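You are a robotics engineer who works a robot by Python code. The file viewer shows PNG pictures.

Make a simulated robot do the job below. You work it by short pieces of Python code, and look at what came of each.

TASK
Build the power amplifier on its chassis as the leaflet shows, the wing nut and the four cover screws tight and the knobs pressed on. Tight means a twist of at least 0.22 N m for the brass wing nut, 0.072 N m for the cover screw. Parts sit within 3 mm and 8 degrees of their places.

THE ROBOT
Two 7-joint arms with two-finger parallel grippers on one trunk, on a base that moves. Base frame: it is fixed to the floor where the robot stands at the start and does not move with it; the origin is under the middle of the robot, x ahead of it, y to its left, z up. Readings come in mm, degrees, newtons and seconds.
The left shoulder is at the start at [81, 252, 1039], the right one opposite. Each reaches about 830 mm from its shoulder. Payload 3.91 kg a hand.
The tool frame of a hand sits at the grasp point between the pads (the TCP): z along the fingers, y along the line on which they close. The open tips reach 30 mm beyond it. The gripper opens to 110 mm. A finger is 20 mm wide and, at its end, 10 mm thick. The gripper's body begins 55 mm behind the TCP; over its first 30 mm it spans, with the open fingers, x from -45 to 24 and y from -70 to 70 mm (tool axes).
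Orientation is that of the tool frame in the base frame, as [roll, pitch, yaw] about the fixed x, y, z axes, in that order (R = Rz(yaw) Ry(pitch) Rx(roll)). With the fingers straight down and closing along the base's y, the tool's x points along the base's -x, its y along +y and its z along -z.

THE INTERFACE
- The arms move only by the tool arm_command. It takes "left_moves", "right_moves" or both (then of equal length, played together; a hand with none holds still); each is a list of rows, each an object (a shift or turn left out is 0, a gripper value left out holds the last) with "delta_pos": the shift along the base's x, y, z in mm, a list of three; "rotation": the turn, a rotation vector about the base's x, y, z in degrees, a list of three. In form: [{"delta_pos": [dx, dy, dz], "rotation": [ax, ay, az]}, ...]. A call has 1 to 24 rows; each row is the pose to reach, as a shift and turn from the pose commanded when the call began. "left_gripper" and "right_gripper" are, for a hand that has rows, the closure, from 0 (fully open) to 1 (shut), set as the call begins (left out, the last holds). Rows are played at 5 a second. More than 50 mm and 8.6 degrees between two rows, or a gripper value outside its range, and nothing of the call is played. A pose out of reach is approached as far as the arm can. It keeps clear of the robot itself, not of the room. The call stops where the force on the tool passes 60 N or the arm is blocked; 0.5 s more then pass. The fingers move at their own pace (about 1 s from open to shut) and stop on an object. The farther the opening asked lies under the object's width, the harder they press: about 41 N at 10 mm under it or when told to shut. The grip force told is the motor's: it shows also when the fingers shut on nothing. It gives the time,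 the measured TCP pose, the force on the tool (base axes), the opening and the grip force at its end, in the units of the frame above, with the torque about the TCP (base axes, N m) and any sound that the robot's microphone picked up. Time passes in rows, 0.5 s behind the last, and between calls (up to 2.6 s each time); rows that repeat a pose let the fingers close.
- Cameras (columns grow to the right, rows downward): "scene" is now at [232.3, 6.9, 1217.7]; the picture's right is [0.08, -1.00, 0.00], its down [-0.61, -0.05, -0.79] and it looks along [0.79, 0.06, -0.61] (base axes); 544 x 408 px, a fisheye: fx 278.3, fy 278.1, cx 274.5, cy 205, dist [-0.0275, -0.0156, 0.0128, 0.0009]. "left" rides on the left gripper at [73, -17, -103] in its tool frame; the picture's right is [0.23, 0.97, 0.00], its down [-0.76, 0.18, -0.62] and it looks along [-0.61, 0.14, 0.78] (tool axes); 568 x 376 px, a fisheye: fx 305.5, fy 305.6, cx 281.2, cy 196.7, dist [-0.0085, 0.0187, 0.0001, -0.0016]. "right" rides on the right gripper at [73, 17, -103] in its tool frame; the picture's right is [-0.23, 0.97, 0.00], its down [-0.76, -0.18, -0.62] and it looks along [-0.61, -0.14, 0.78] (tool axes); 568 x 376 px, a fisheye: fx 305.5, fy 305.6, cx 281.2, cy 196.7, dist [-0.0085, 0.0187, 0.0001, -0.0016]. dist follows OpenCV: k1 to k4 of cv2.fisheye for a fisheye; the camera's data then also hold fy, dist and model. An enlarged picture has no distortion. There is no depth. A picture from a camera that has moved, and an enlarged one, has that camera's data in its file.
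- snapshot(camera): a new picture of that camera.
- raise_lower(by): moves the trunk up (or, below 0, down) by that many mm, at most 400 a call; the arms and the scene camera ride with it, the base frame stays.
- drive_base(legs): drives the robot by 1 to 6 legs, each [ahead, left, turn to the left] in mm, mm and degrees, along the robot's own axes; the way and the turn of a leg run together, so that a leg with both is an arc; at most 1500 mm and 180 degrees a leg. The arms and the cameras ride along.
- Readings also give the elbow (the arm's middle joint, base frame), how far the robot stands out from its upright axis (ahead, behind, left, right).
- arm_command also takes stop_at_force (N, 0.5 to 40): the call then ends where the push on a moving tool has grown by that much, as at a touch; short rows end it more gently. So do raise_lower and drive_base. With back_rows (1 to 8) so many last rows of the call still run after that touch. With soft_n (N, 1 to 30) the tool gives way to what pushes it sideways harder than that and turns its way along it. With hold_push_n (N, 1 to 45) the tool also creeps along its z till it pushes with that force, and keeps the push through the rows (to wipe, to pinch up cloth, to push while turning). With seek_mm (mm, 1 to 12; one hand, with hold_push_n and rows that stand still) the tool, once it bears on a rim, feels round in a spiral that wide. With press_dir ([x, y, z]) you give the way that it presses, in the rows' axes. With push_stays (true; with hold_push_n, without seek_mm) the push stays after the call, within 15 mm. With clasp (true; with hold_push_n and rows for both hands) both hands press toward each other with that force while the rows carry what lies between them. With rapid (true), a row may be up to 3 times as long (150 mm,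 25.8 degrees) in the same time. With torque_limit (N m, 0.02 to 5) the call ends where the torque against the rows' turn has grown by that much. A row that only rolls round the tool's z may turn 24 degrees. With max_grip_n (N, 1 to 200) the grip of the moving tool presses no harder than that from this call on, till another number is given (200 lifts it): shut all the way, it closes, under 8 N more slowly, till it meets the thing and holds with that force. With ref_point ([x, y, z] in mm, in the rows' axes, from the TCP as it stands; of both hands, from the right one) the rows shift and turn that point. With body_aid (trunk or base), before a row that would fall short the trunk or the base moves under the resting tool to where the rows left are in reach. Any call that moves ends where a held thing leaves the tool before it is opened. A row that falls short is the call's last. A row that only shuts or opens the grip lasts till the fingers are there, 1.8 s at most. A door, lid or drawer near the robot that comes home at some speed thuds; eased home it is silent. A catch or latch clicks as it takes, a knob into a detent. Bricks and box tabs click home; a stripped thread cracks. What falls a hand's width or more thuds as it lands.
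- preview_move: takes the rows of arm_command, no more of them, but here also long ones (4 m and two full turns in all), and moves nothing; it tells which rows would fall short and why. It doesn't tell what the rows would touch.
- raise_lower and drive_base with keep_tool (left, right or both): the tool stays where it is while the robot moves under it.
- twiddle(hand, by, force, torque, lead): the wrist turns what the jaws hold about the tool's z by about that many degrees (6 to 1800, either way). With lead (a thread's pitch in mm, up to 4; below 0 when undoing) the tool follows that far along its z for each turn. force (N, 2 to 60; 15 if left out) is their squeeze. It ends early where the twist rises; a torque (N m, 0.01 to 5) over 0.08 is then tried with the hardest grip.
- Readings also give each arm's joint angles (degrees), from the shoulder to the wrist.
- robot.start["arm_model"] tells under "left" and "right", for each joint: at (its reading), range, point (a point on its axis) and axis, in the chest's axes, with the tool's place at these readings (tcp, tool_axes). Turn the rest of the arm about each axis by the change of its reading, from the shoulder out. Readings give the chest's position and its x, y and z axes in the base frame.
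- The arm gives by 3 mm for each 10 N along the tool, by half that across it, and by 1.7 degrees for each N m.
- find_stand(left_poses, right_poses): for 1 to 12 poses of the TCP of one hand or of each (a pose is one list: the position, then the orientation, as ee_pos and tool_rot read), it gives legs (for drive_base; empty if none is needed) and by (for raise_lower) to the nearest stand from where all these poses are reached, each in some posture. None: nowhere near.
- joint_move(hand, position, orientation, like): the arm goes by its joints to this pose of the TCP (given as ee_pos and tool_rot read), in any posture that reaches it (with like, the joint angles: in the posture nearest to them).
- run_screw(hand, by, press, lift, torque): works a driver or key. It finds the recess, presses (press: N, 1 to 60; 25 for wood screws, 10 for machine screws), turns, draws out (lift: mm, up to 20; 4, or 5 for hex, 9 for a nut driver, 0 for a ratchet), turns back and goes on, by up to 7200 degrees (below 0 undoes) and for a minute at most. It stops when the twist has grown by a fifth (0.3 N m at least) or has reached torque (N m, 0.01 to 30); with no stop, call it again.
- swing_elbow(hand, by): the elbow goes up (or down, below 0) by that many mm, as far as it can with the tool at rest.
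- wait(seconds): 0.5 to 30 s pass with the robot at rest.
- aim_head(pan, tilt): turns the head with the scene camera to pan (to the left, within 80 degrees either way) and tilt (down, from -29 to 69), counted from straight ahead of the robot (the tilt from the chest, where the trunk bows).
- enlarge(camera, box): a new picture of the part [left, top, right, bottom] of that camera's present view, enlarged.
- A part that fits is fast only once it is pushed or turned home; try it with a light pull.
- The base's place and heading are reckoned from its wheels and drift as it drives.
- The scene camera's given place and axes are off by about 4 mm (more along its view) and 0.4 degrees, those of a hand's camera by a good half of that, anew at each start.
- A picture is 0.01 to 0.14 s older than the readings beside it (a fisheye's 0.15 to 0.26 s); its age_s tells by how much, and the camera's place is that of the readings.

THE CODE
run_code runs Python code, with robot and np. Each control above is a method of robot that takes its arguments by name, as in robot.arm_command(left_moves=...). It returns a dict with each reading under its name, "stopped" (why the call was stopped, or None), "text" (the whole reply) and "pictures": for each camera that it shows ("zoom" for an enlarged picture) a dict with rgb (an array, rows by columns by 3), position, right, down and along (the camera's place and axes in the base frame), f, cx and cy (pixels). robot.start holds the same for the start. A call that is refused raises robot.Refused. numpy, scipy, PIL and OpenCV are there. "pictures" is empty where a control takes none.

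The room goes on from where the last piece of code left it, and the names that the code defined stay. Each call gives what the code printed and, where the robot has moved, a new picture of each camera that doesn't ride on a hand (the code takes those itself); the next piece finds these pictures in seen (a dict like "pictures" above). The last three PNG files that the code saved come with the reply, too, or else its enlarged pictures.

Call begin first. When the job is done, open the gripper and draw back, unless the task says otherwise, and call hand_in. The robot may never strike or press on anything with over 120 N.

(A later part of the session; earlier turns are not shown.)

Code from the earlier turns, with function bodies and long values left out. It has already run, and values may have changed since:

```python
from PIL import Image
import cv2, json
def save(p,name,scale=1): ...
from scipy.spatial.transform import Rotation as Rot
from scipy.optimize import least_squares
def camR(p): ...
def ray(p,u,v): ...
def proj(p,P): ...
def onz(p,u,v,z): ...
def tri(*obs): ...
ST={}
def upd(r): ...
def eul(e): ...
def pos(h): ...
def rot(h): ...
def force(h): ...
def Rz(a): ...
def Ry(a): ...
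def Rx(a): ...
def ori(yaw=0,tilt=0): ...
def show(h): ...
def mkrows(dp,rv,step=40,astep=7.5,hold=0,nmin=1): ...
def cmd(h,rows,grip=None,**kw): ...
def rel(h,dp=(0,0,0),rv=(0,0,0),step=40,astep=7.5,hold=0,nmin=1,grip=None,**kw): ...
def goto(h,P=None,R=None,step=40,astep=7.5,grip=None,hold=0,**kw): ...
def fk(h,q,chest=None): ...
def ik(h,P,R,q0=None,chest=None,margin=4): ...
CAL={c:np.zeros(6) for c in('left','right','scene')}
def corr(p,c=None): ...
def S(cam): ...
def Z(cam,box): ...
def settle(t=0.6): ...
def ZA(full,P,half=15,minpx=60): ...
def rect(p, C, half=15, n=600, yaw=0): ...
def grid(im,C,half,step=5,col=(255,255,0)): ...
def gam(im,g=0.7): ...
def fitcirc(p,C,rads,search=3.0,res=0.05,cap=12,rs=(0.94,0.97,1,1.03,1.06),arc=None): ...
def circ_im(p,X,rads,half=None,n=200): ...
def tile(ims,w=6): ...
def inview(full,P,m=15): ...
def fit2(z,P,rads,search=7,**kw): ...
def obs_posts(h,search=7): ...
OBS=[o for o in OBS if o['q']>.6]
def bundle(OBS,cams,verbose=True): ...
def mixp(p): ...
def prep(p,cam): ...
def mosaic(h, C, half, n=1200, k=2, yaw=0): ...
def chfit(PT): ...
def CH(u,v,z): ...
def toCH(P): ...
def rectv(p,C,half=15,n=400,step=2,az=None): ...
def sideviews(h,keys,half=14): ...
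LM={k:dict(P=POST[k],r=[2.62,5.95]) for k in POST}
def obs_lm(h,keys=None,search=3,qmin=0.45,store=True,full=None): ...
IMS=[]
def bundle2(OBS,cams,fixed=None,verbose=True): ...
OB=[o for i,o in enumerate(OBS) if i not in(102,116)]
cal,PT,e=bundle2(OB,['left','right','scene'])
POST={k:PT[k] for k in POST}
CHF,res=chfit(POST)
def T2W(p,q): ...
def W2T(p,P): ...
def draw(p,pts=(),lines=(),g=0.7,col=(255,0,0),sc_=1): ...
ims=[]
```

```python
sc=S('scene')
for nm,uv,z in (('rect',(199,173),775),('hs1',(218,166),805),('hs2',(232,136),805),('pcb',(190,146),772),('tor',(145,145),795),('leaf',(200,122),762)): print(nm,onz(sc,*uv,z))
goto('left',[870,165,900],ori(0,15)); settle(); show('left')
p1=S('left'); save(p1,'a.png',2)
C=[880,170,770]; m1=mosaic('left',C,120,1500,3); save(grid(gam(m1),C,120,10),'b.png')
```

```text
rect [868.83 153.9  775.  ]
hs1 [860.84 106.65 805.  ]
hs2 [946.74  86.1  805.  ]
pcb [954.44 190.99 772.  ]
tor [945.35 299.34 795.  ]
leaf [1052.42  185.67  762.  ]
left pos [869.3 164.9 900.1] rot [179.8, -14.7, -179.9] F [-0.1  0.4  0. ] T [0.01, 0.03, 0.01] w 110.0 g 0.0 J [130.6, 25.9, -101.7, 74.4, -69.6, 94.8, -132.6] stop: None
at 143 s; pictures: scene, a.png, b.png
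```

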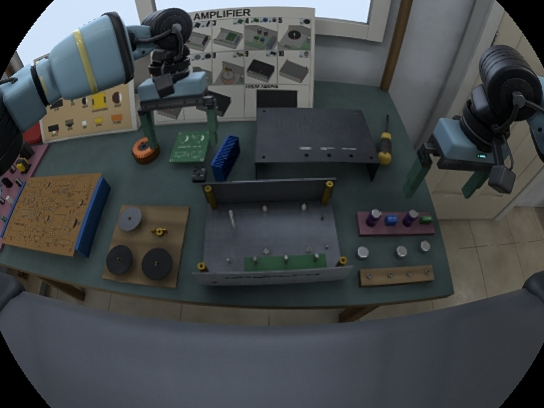

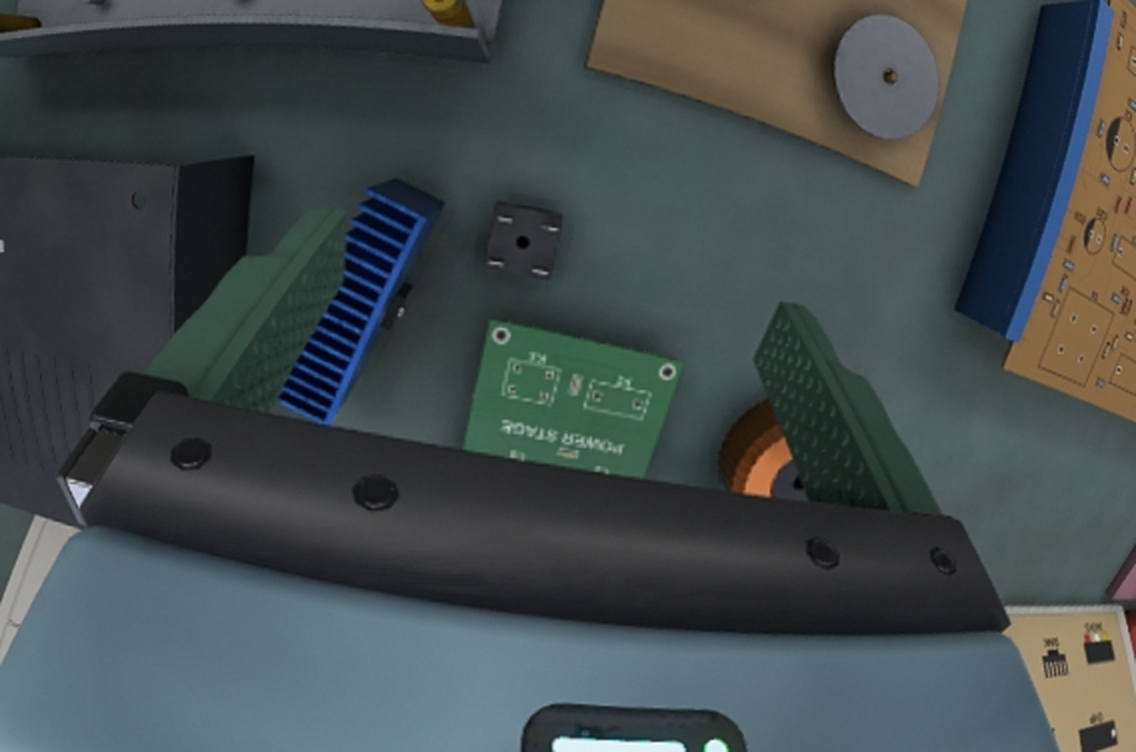

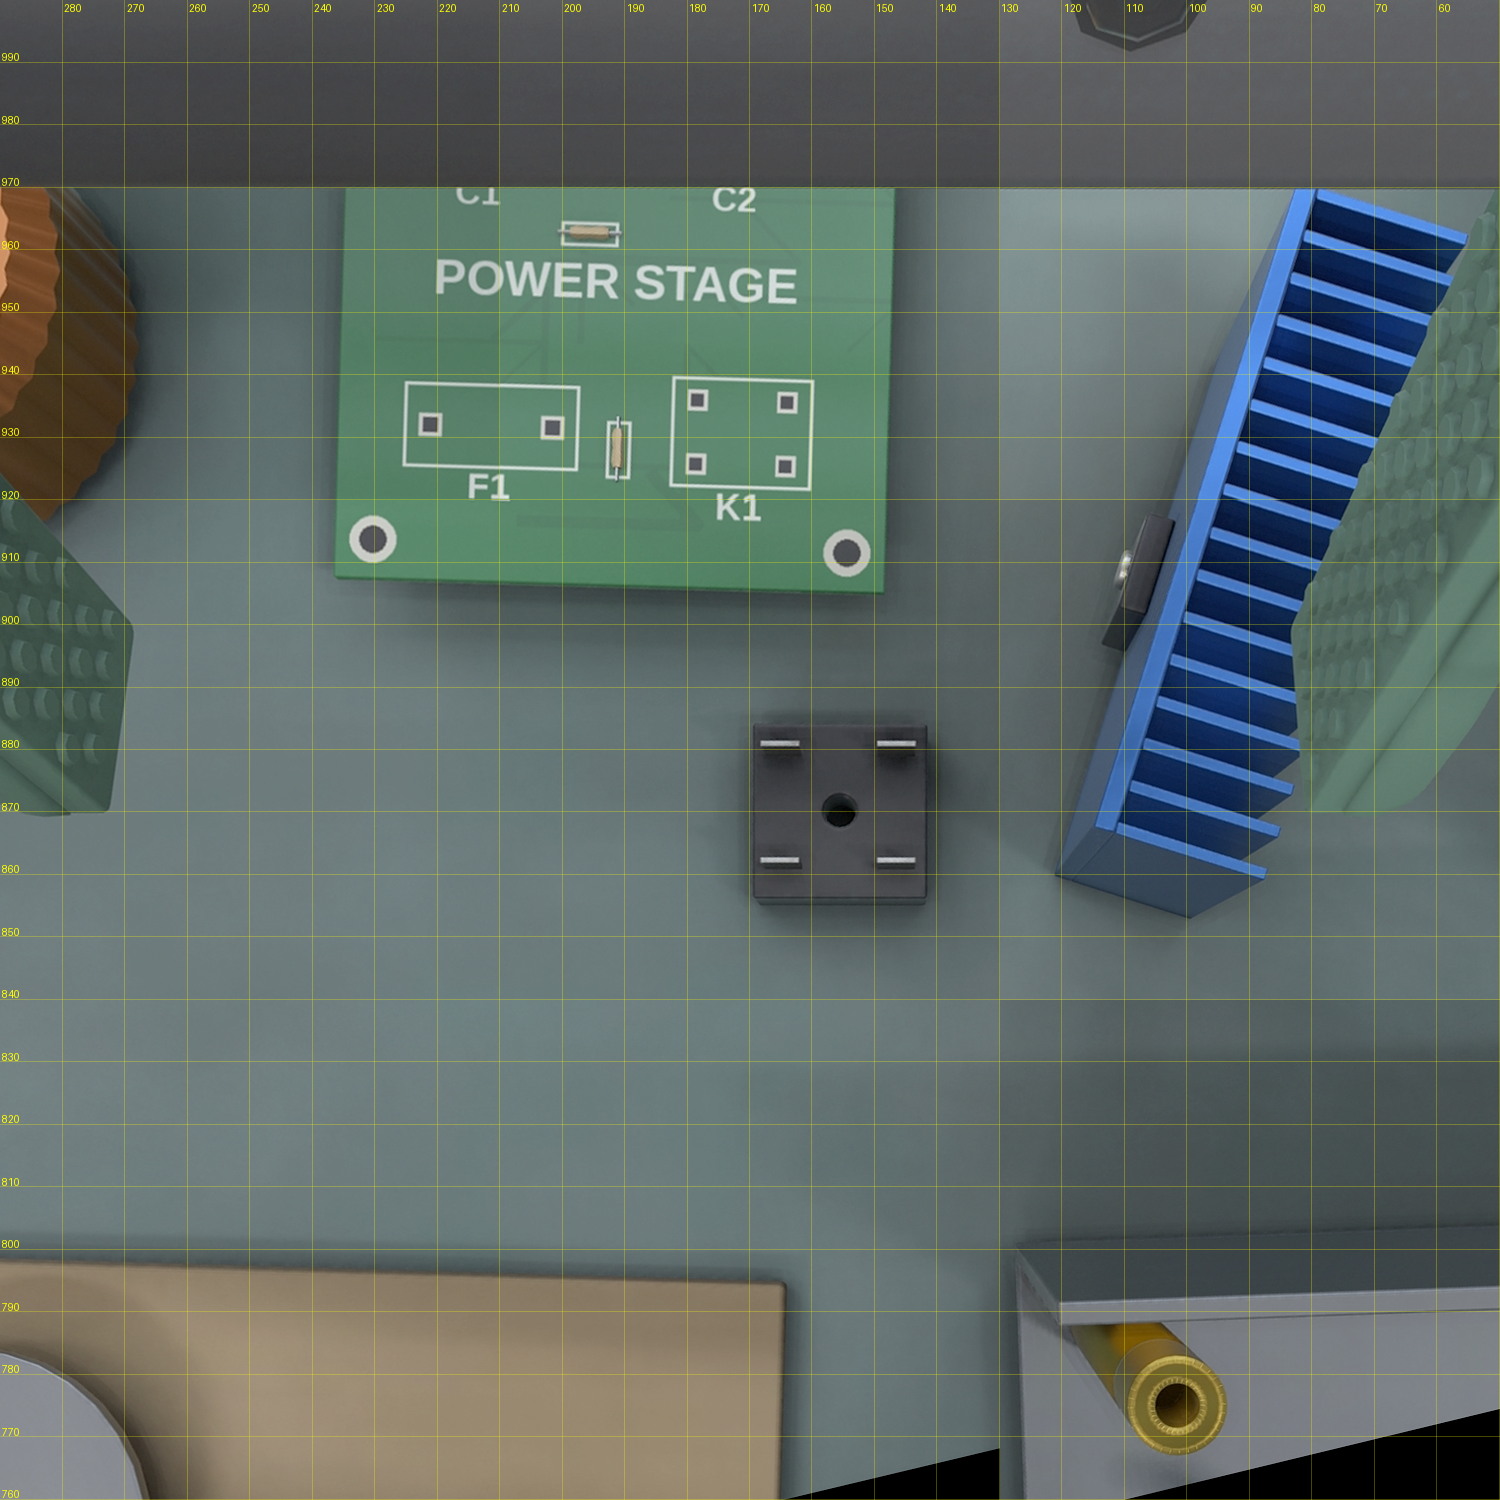

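```python
def W(mm): return float(np.clip(1-mm/110.,0,1))
def est(h):
    f=S(h); return f['tcp'],f['trot']
def fine(h,P,R=None,tol=0.5,n=3,**kw):
    for i in range(n):
        settle(0.5); p,r=est(h); dp=np.asarray(P)-p; rv=np.zeros(3) if R is None else (R*r.inv()).as_rotvec(degrees=True)
        if np.linalg.norm(dp)<tol and np.linalg.norm(rv)<0.25: break
        rel(h,dp,rv,step=10,hold=1,**kw)
    return est(h)
goto('left',[840,230,830],ori(0),grip=W(30)); print(fine('left',[840,230,805],ori(0),n=2)[0]); show('left')
r=rel('left',[0,0,-20],step=1,stop_at_force=3); print(r['text'])
settle(); print(est('left')[0],force('left'))
rel('left',[0,0,30],step=15); show('left')
```

```text
[840.8  230.66 804.96]
left pos [840.6 230.7 804. ] rot [-179.7, 0.2, 179.9] F [ 0.2 -0.4 -0.2] T [-0.01, 0.02, 0.01] w 30.2 g 0.0 J [128.6, 42.5, -110.0, 97.8, -87.4, 73.4, -125.7] stop: None
clock: 150.8
left_ee_pos: [839.9, 229.6, 790.1]
left_tool_rot: [-179.8, 0.2, 179.9]
left_contact_force: [-0.8, 0.2, -0.2]
left_ft_torque: [0.05, 0.01, 0.03]
left_width: 30.2
left_gripper_force: 0.0
left_joint angles: [127.0, 42.2, -110.4, 97.3, -88.7, 72.1, -125.6]
left_elbow: [645.9, 452.8, 1074.7]
right_ee_pos: [721.8, -261.9, 939.8]
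right_tool_rot: [179.9, 0.0, 180.0]
right_contact_force: [-0.3, 0.0, -0.2]
right_ft_torque: [0.01, 0.0, 0.01]
right_width: 109.9
right_gripper_force: 0.2
right_joint angles: [142.7, 59.5, -100.6, 124.8, -77.6, 89.9, -115.8]
right_elbow: [557.9, -522.5, 1125.5]
left joints allow a turn about the tool's z of: [40.0, -300.0]
trunk travel left (down, up): [-324.0, 190.0]
robot x, y, heading: [302.1, -0.1, -0.1]
stands out: [590.0, 312.0, 531.0, 591.0]
chest position: [361.6, -1.0, 1071.9]
chest axes: [[0.8451, -0.0033, -0.5346], [0.0039, 1.0, 0.0], [0.5346, -0.0021, 0.8451]]
head pan, tilt: [0.0, 58.0]
stopped in row 19 (left hand): the force on the tool changed by as much as was asked; the commanded pose now lies on the row's line, as far along as the tool got
[840.2  230.18 789.91] [ 0.1  0.2 -0.2]
left pos [842.7 229.9 821.1] rot [-179.7, 0.3, 179.9] F [ 0.3 -0.1 -0.1] T [-0.02, -0.01, -0.03] w 30.2 g 0.0 J [129.6, 42.9, -108.6, 98.3, -86.7, 75.4, -125.7] stop: None
at 152 s; pictures: scene
```

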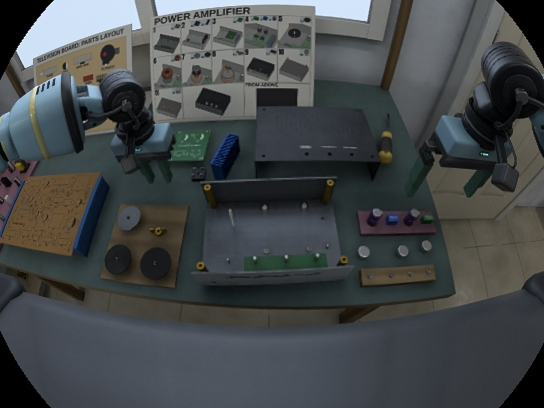

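```python
goto('left',[860,200,890],ori(0),grip=0); goto('left',[925,120,880],ori(-17,15)); settle(); show('left')
p1=S('left'); print(p1['position'])
C=[903,96,802]; m1=mosaic('left',C,60,1200,2); save(grid(gam(m1,.5),C,60,5),'b.png')
sc=S('scene'); z=ZA(sc,T2W(p1,[0,0,-20]),90); save(gam(z['rgb']),'c.png',1.5)
```

```text
left pos [924.1 121.1 880.2] rot [179.7, -15.2, 162.8] F [-0.1 -0.3  0.6] T [-0.01, -0.01, 0.02] w 110.0 g 0.0 J [127.4, 8.8, -102.1, 47.7, -73.4, 99.2, -158.9] stop: None
[880.06 116.03 999.26]
at 155 s; pictures: scene, b.png, c.png
```

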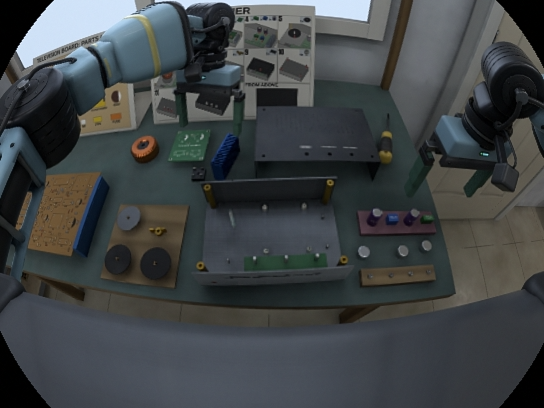

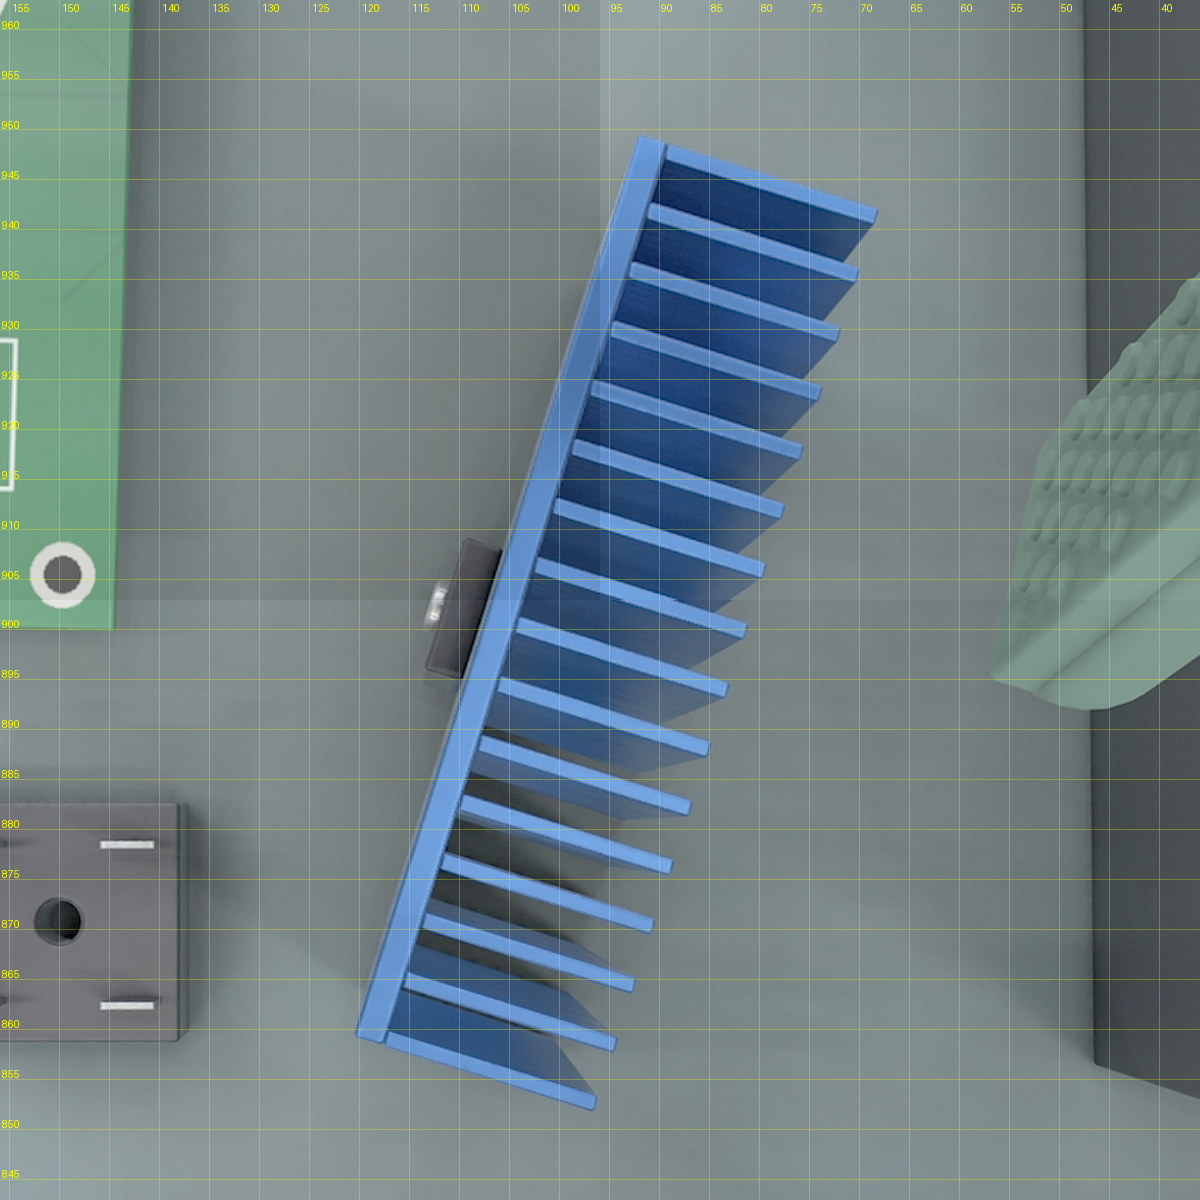

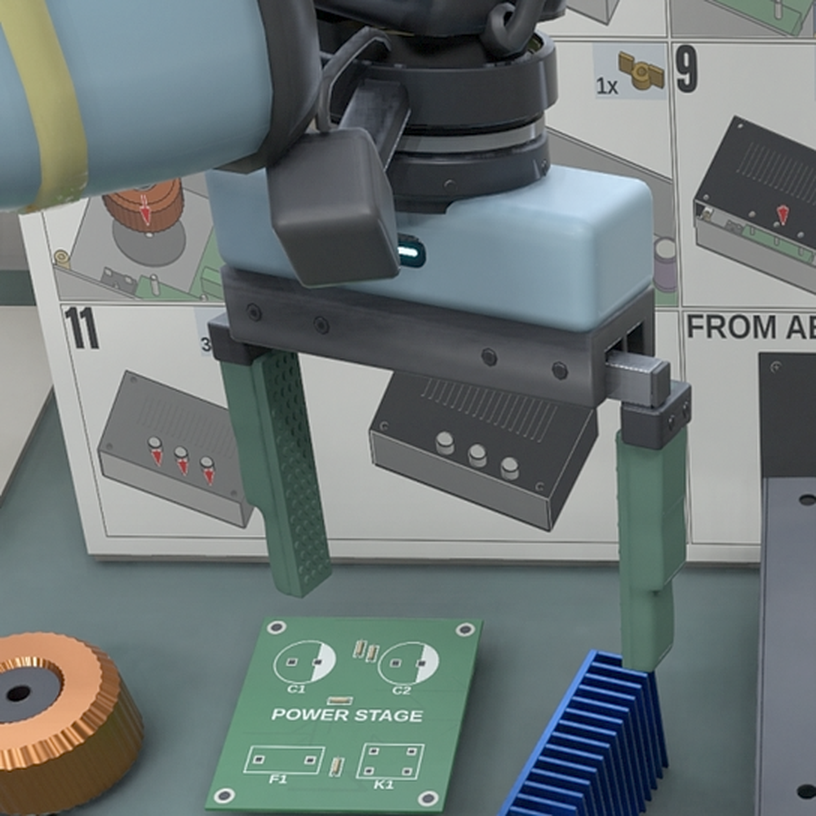

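```python
def grip(h,mm,n=4,**kw): 
    return cmd(h,[{'delta_pos':[0,0,0]}]*n,grip=W(mm),**kw)
R=ori(-17.4)
goto('left',[899.8,95.1,860],R,grip=W(42)); fine('left',[899.8,95.1,850],R,n=2)
r=rel('left',[0,0,-25.5],step=5,stop_at_force=5); print(r['stopped']); print(fine('left',[899.8,95.1,824.5],R,n=1)[0]); show('left')
save(gam(S('left')['rgb']),'a.png',2)
```

```text
None
[900.61  94.22 824.33]
left pos [901.   94.2 823.6] rot [179.8, -0.1, 162.2] F [ 0.4 -0.9  0. ] T [0.01, 0.0, 0.02] w 41.7 g 0.1 J [126.4, 17.8, -105.5, 74.2, -82.2, 77.5, -142.6] stop: None
at 161 s; pictures: scene, a.png
```

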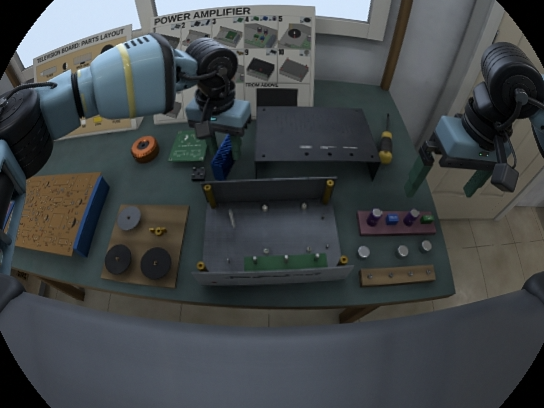

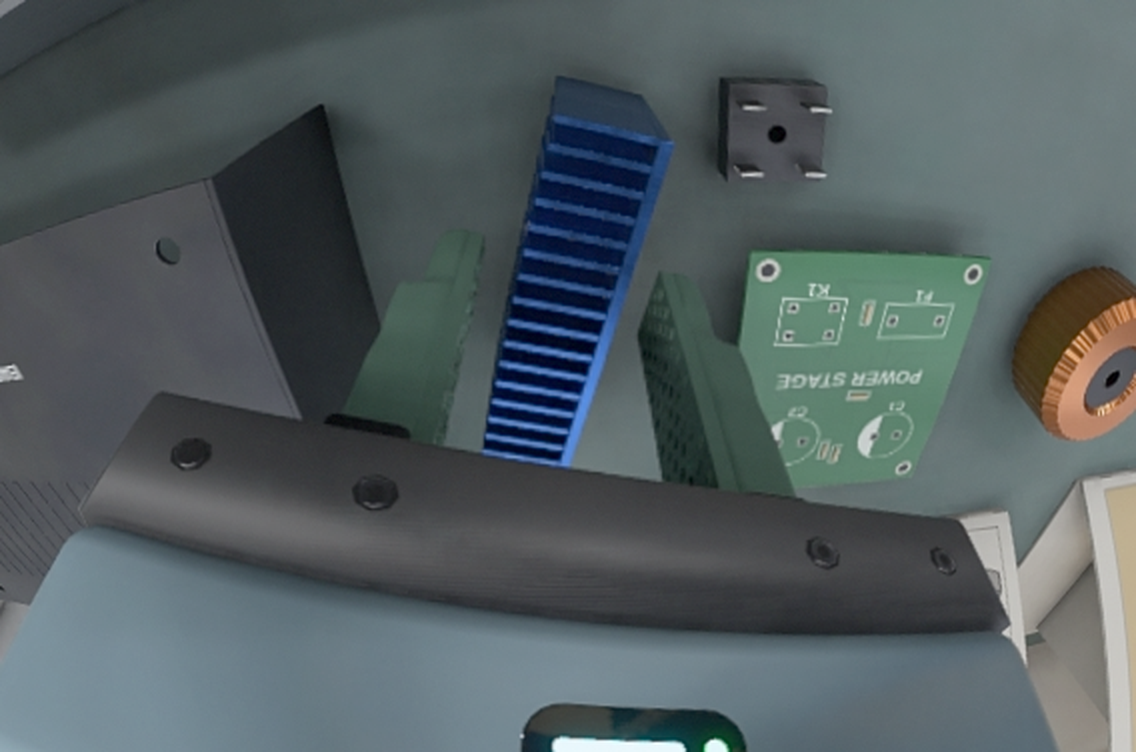

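```python
r=grip('left',0,n=5,max_grip_n=35); show('left')
settle(); g0=S('left')
rel('left',[0,0,15],step=5); rel('left',[0,0,75],step=20); settle(); show('left')
f=S('left')
def box_lines(c,R,sx,sy,z0,z1):
    cs=np.array([[a*sx/2,b*sy/2,0] for a,b in((-1,-1),(-1,1),(1,1),(1,-1),(-1,-1))]); L=[]
    for z in(z0,z1): L.append(np.asarray(c)+R.apply(cs+[0,0,z]))
    for q in cs[:4]: L.append(np.asarray(c)+R.apply([q+[0,0,z0],q+[0,0,z1]]))
    return L
hs_t=W2T(g0,[899.8,95.1,760]); print(hs_t)
z=ZA(f,T2W(f,[25,0,35]),45)
save(draw(z,lines=box_lines(T2W(z,[hs_t[0],0,hs_t[2]]),z['trot'],90,24,0,-50),g=.5,sc_=2),'a.png')
```

```text
left pos [900.6  95.8 824.9] rot [-179.6, 0.1, 162.2] F [ 0.2 -0.6  0.1] T [-0.07, 0.02, -0.01] w 23.4 g 31.9 J [126.3, 18.1, -105.3, 74.4, -82.1, 77.2, -142.7] stop: None
left pos [899.7  93.8 913.7] rot [-179.6, 0.1, 162.2] F [ 0.5  0.1 -1.5] T [-0.01, 0.0, -0.01] w 23.4 g 32.1 J [133.4, 18.7, -100.7, 74.8, -77.7, 85.7, -142.9] stop: None
[ 0.64  0.42 64.45]
at 166 s; pictures: scene, a.png
```

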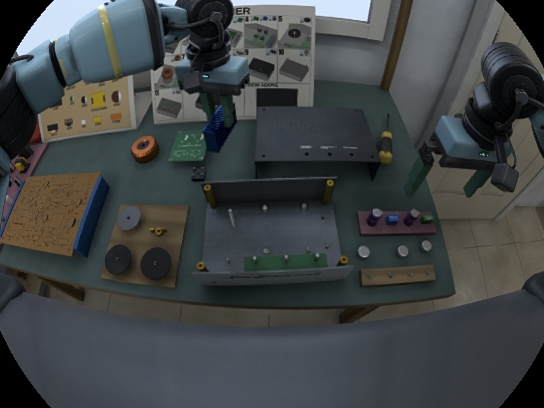

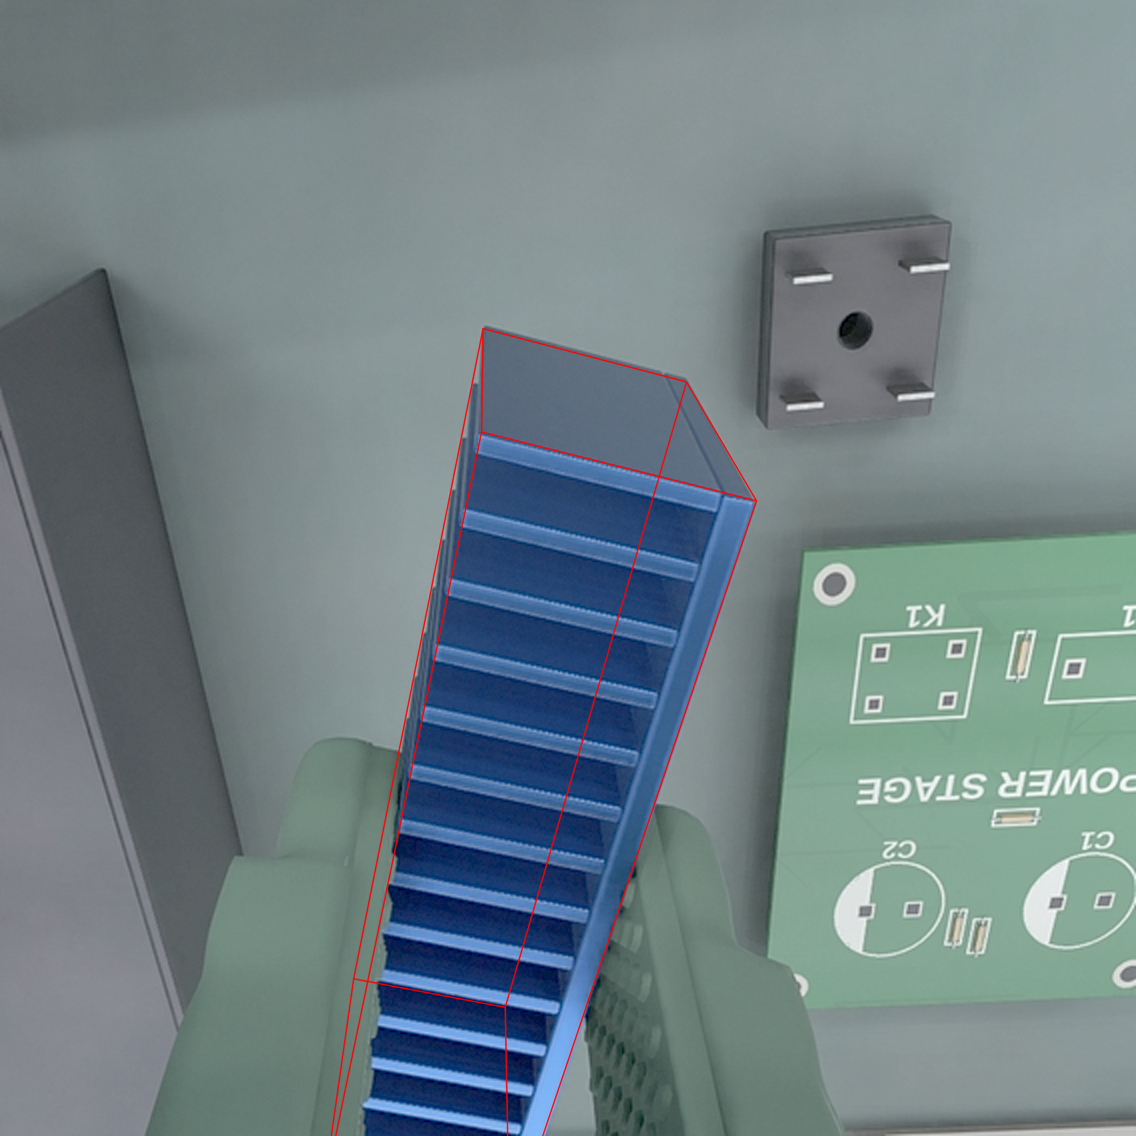

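```python
def locate(h,keys=None,search=2.0,verbose=True,qmin=0.6,LMs=None):
    # TCP pose refined on the chassis landmarks
    settle(0.6); full=S(h); n=len(IMS)
    obs=obs_lm(h,keys or [k for k in LM if k[0]!='k' and not LM[k].get('off')],search,qmin,False,full)
    Ms=[];bs=[];ws=[]
    for o in obs:
        O,d=ray(o['p'],*o['uv']); M=np.eye(3)-np.outer(d,d); Ms.append(M); bs.append(M@(LM[o['k']]['P']-O)); ws.append(0.3 if o['k'] in('rp','h1','h2') else 0.15)
    def f(t): return np.concatenate([t/np.array([.6,.6,.35])]+[(M@t-b)/w for M,b,w in zip(Ms,bs,ws)])
    t=least_squares(f,np.zeros(3),loss='soft_l1').x
    if verbose: print('  loc',t,[(o['k'],round(float(np.linalg.norm(M@t-b)),2)) for o,M,b in zip(obs,Ms,bs)])
    return full['tcp']+t,full['trot'],t,full
def servo(h,P,R,off=(0,0,0),tol=0.3,n=5,keys=None,gain=1.0,**kw):
    # bring the tool point off to P
    for i in range(n+1):
        p,r,t,full=locate(h,keys); e=np.asarray(P)-(p+r.apply(off)); rv=(R*r.inv()).as_rotvec(degrees=True)
        print('  err',e,rv)
        if (np.linalg.norm(e[:2])<tol and abs(e[2])<1.2 and np.linalg.norm(rv)<0.35) or i==n: break
        if np.linalg.norm(rv)<0.2: rv=rv*0
        rel(h,e*gain-np.cross(np.radians(rv),r.apply(off)),rv,step=5,hold=1,**kw)
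    return e,t,full
IMS=[]
R=ori(CHF[2]); off=np.array([0.55,0,64.45])
hc=(LM['h1']['P']+LM['h2']['P'])/2
goto('left',[880,80,935],ori(-10)); goto('left',[hc[0],hc[1],935],R,step=30); goto('left',[hc[0],hc[1],865],R,step=15); show('left')
e,t,full=servo('left',[hc[0],hc[1],783],R,off)
save(gam(full['rgb']),'a.png',2); save(tile(IMS,8),'b.png')
```

```text
left pos [730.3 -96.5 866.6] rot [179.9, -0.1, -177.9] F [ 0.2  0.1 -2.2] T [-0.01, -0.01, 0.0] w 23.4 g 32.3 J [135.7, -3.0, -104.5, 90.7, -76.4, 75.2, -87.4] stop: None
  loc [-0.96  1.28 -0.2 ] [('rp', 0.09), ('bolt', 0.04), ('s1', 0.07), ('s2', 0.03), ('s3', 0.11)]
  err [  0.86  -1.07 -18.89] [-0.12 -0.12  0.  ]
  loc [-0.35 -0.39  0.21] [('rp', 0.23), ('bolt', 0.03), ('s1', 0.05), ('s2', 0.1), ('s3', 0.01)]
  err [ 0.39 -0.19  0.11] [-0.12 -0.1  -0.05]
  loc [0.49 0.26 0.61] [('rp', 0.21), ('bolt', 0.04), ('s1', 0.02), ('s2', 0.05), ('s3', 0.03)]
  err [-0.57 -0.07  0.01] [-0.11 -0.11 -0.03]
  loc [0.43 0.3  0.51] [('rp', 0.25), ('bolt', 0.05), ('s1', 0.02), ('s2', 0.05), ('s3', 0.04)]
  err [-0.6  -0.12  0.09] [-0.11 -0.05 -0.03]
  loc [ 0.1  -0.72  0.82] [('rp', 0.3), ('bolt', 0.07), ('s1', 0.03), ('s2', 0.07), ('s3', 0.02)]
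  err [ 0.28 -0.1  -0.29] [-0.11 -0.06 -0.03]
at 176 s; pictures: scene, a.png, b.png
```

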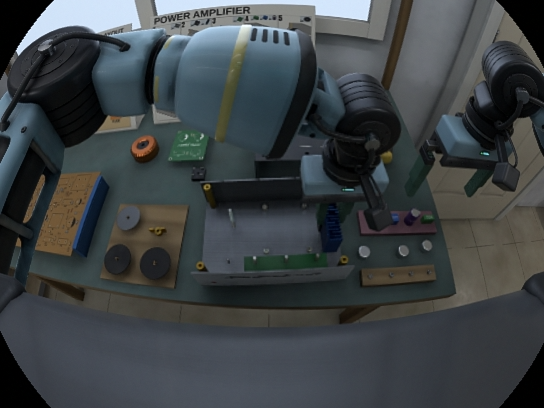

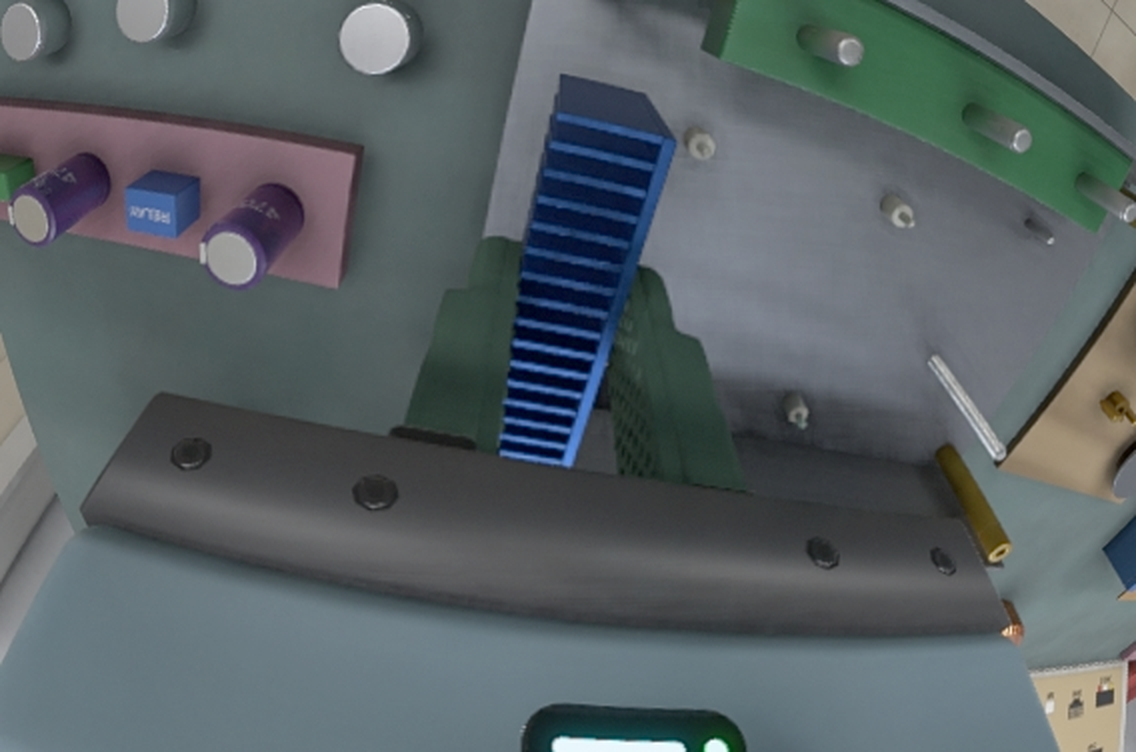

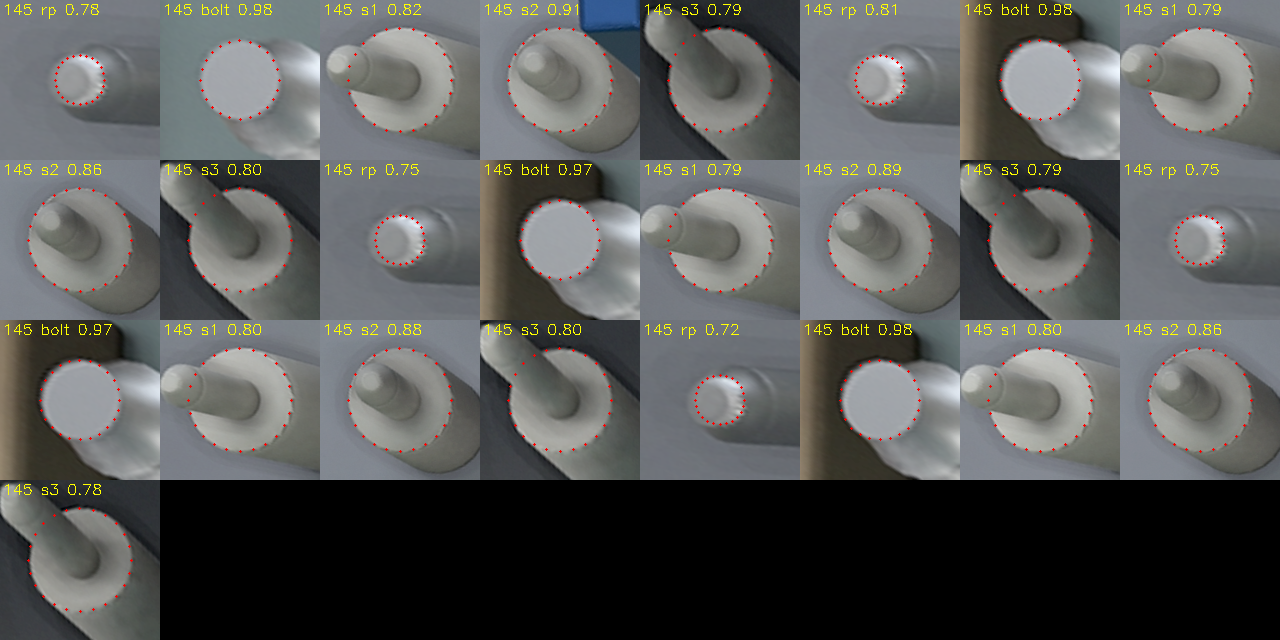

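```python
def lower(h,d,F=4,step=1.0,off=None,**kw):
    n=int(np.ceil(d/step)); 
    if n>23: step=d/23
    r=rel(h,[0,0,-d],step=step,hold=1,stop_at_force=F,**kw)
    print('lower:',r['stopped'],'| F',force(h),'T',ST[h+'_ft_torque'],[l for l in r['text'].split('\n') if 'sound' in l or 'heard' in l or 'click' in l])
    return r
r=lower('left',17)
p,r_,t,full=locate('left'); print(toCH(p+r_.apply(off)),force('left'))
```

```text
lower: stopped in row 17 (left hand): the force on the tool changed by as much as was asked; the commanded pose now lies on the row's line, as far along as the tool got | F [-0.3  0.4 -0.2] T [0.02, -0.11, 0.0] []
  loc [-0.21 -0.32 -0.38] [('rp', 0.12), ('bolt', 0.08), ('s1', 0.08), ('s2', 0.06), ('s3', 0.08)]
[  5.99 -97.87 768.9 ] [-0.3 -0.3  1. ]
at 181 s; pictures: scene, 544_zoom.png, 545_zoom.png, 546_zoom.png
```

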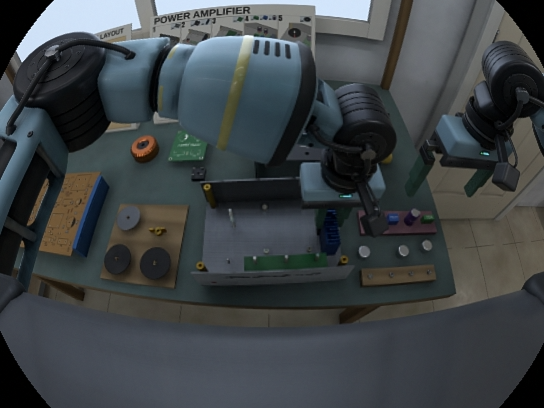

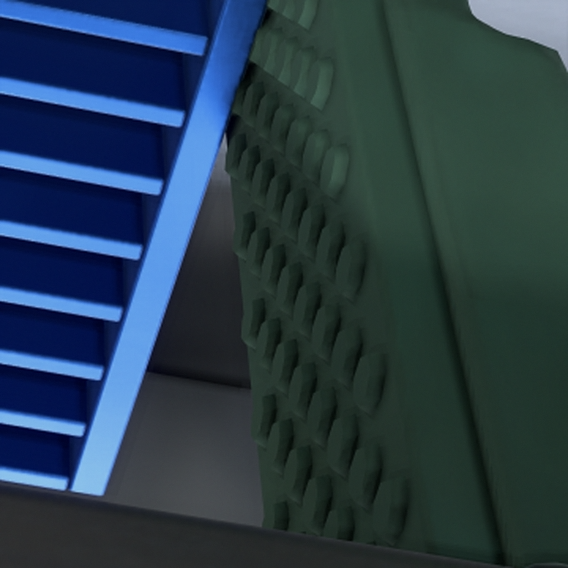

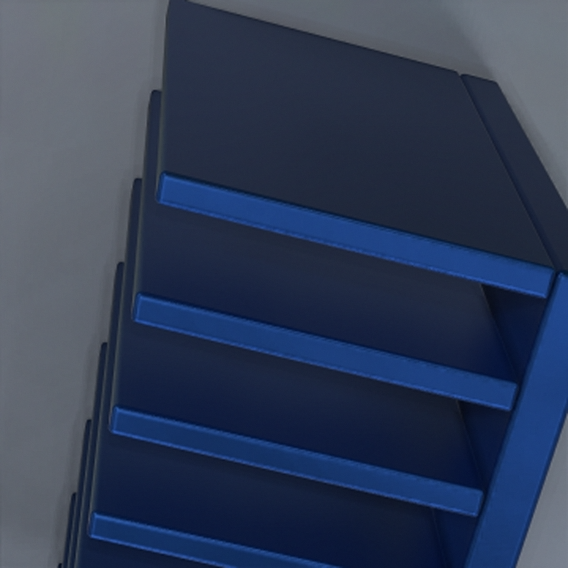

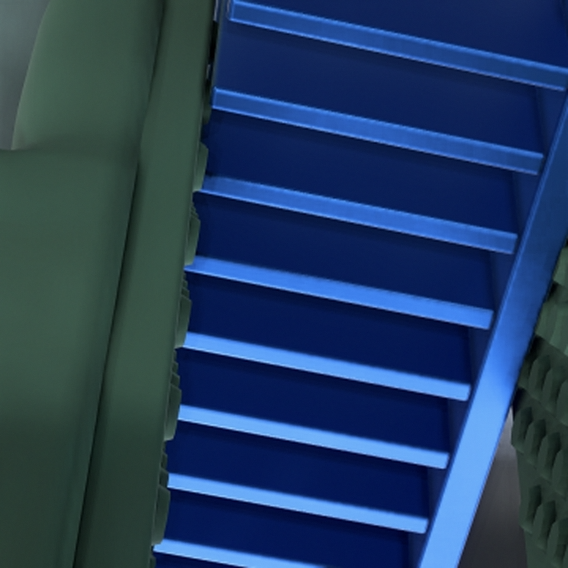

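```python
def snd(r): return [l for l in r['text'].split('\n') if not any(l.startswith(a) for a in('clock','left_','right_','trunk','robot x','stands','chest','head pan','left joints','right joints'))]
def press(h,N,n=6,**kw):
    r=cmd(h,[{'delta_pos':[0,0,0]}]*n,hold_push_n=N,**kw); print('press',pos(h),force(h),ST[h+'_ft_torque'],snd(r)); return r
press('left',10)
p,r_,t,full=locate('left'); print(toCH(p+r_.apply(off)),force('left'))
grip('left',36); rel('left',[0,0,60],step=15); show('left')
LM['h1']['off']=LM['h2']['off']=True
settle(); f=S('left'); z=ZA(f,CH(-10,-98,800),50); 
save(draw(z,lines=box_lines(CH(6.8,-98,0),Rz(CHF[2]),90,24,768.8,818.8),g=.5,sc_=1.5),'a.png')
```

```text
press [729.8 -95.9 833.7] [-0.2  1.3  5.8] [-0.02, -0.06, 0.01] []
  loc [-0.16 -0.32 -0.45] [('rp', 0.25), ('bolt', 0.04), ('s1', 0.05), ('s2', 0.04), ('s3', 0.05)]
[  6.07 -98.01 768.77] [-1.3  1.5  6.7]
left pos [728.  -95.1 890.3] rot [179.8, 0.1, -177.8] F [ 0.   0.  -0.5] T [0.0, 0.0, 0.0] w 36.6 g 0.0 J [137.1, -2.4, -101.8, 90.8, -75.2, 77.9, -87.5] stop: None
at 186 s; pictures: scene, a.png
```

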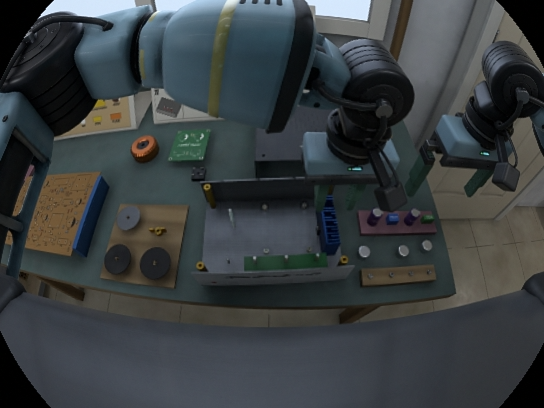

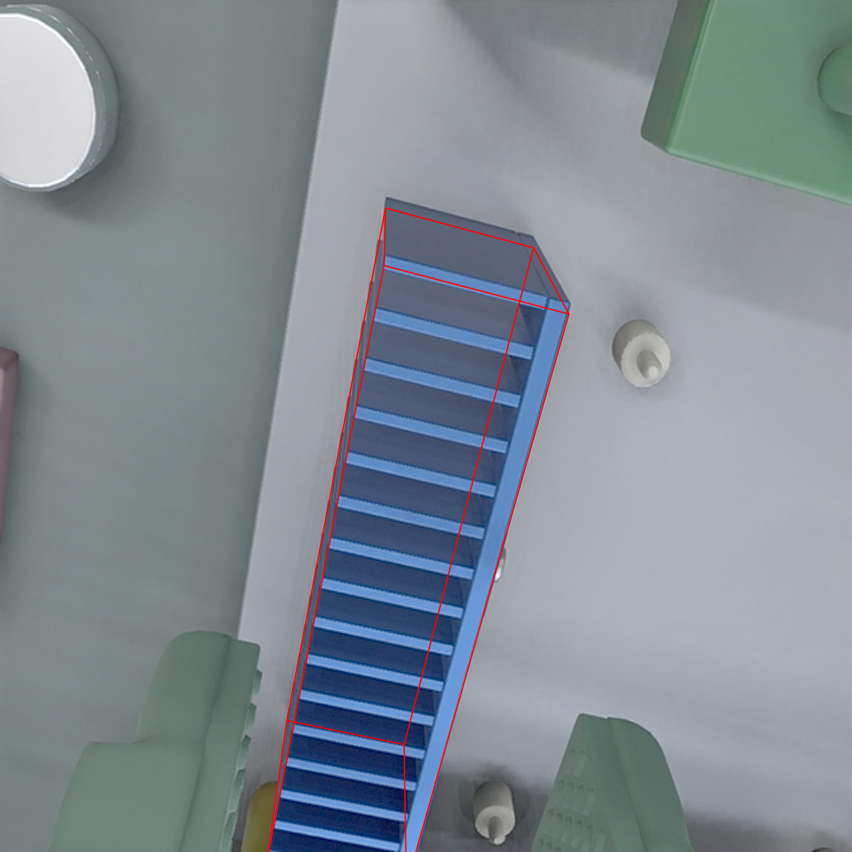

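```python
def meas(h,P,rads,search=3,full=None,rs=(0.9,0.95,1,1.05,1.1),**kw):
    if full is None: settle(0.6); full=S(h)
    rads=np.atleast_1d(rads); z=ZA(full,P,max(rads)+search+3); res=0.08 if max(rads)<12 else 0.15
    X,s,q=fitcirc(z,P,rads,search,res=res,rs=rs,**kw); X,s,q=fitcirc(z,X,rads,0.4,res=res*.7,rs=(s-.02,s,s+.02),**kw)
    IMS.append(circ_im(z,X,rads*s,max(4,1.4*max(rads)),240))
    return dict(p=z,uv=proj(z,X),X=X,r=rads*s,q=q,full=full)
def trio(ms): return tri(*[(m['p'],*m['uv']) for m in ms])
IMS=[]
goto('left',[760,0,910],ori(0)); goto('left',[900,165,880],ori(0,15),grip=W(50))
m1=meas('left',[870.2,155.5,771],2.6); print(m1['X'],m1['r'],m1['q'])
goto('left',[870,155.5,830],ori(0))
m2=meas('left',[870.2,155.5,771],2.6); print(m2['X'],m2['r'],m2['q']); X,e=trio([m1,m2]); print(X,e)
z=ZA(m1['full'],X,25) if 0 else ZA(m2['full'],X,25)
IMS.append(grid(gam(rect(z,X,20,600)),X,20,2)); IMS.append(rectv(z,X+[-14,0,-2],20,600,2,az=0))
save(tile(IMS,4),'a.png')
```

```text
[869.74 155.58 771.  ] [2.74] 0.766908904924231
[869.18 154.92 771.  ] [2.82] 0.8794032241722949
[869.86 155.36 769.33] [0.27 0.27]
at 191 s; pictures: scene
```

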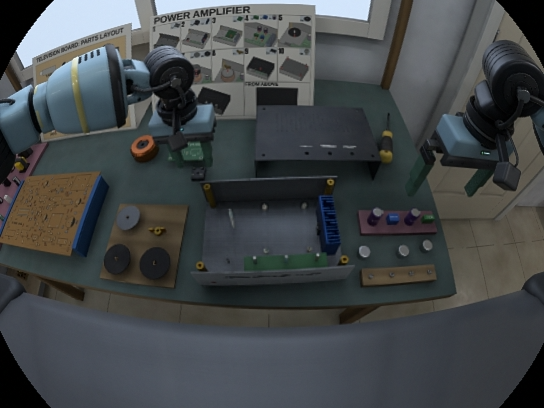

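```python
save(tile(IMS[2:],2),'a.png')
```

```text
at 191 s; pictures: a.png
```

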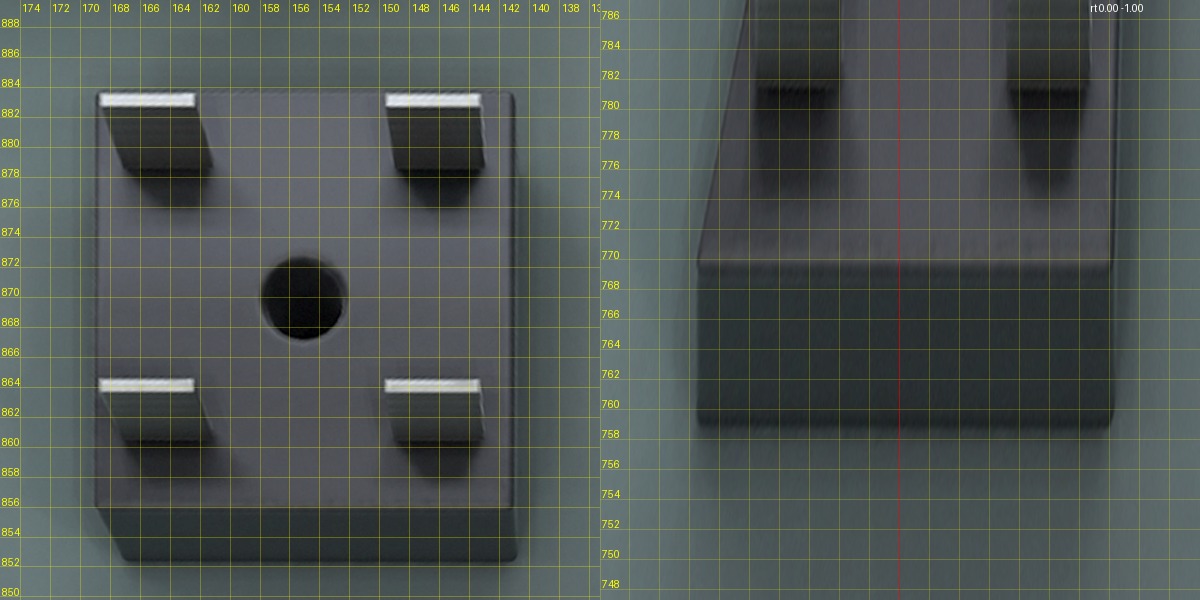

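```python
def save(p,name,scale=1):
    im=Image.fromarray(p['rgb'] if isinstance(p,dict) else p)
    scale=min(scale,1990/im.width,1990/im.height)
    if scale!=1: im=im.resize((int(im.width*scale),int(im.height*scale)),Image.LANCZOS)
    im.save(name)
IMS=[]
R=ori(0); goto('left',[869.8,155.4,805],R,step=10,grip=W(44)); p,_=fine('left',[869.8,155.4,803],R,n=2); print(p)
lower('left',p[2]-792.0,F=4,step=2); settle(); print(est('left')[0])
grip('left',0,n=6,max_grip_n=30); show('left')
m=meas('left',[869.8,155.4,770.8],2.8); a0=W2T(m['p'],m['X']); print(a0,m['r'],m['q'],m['p']['tcp'])
rel('left',[0,0,15],step=5); rel('left',[0,0,85],step=25); settle(); f=S('left')
m=meas('left',T2W(f,a0),2.8,full=f); a1=W2T(m['p'],m['X']); print(a1,m['r'],m['q']); show('left')
z=ZA(f,m['X'],25); IMS.append(draw(z,lines=box_lines(T2W(z,a1),z['trot'],28,28,0,11),g=.5))
save(tile(IMS,3),'a.png')
```

```text
[869.69 156.85 802.42]
lower: None | F [ 0.1 -0.3 -0.7] T [0.02, -0.02, -0.02] []
[869.99 155.51 792.74]
left pos [869.4 156.  792.8] rot [-179.8, -0.1, -179.9] F [ 0.3 -0.9  0.1] T [-0.03, -0.01, 0.02] w 27.1 g 24.7 J [126.2, 28.8, -109.8, 86.6, -85.0, 72.3, -123.2] stop: None
[ 0.61 -0.2  21.94] [2.81] 0.8640407000401891 [869.99 155.51 792.74]
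[ 0.59 -0.19 21.94] [2.79] 0.8911583893824633
left pos [870.4 155.3 890.7] rot [-179.8, -0.2, -179.9] F [-0.8  0.6  0.5] T [-0.03, -0.01, -0.03] w 27.1 g 24.8 J [134.7, 30.0, -105.6, 88.2, -78.5, 81.2, -123.9] stop: None
at 202 s; pictures: scene, a.png
```

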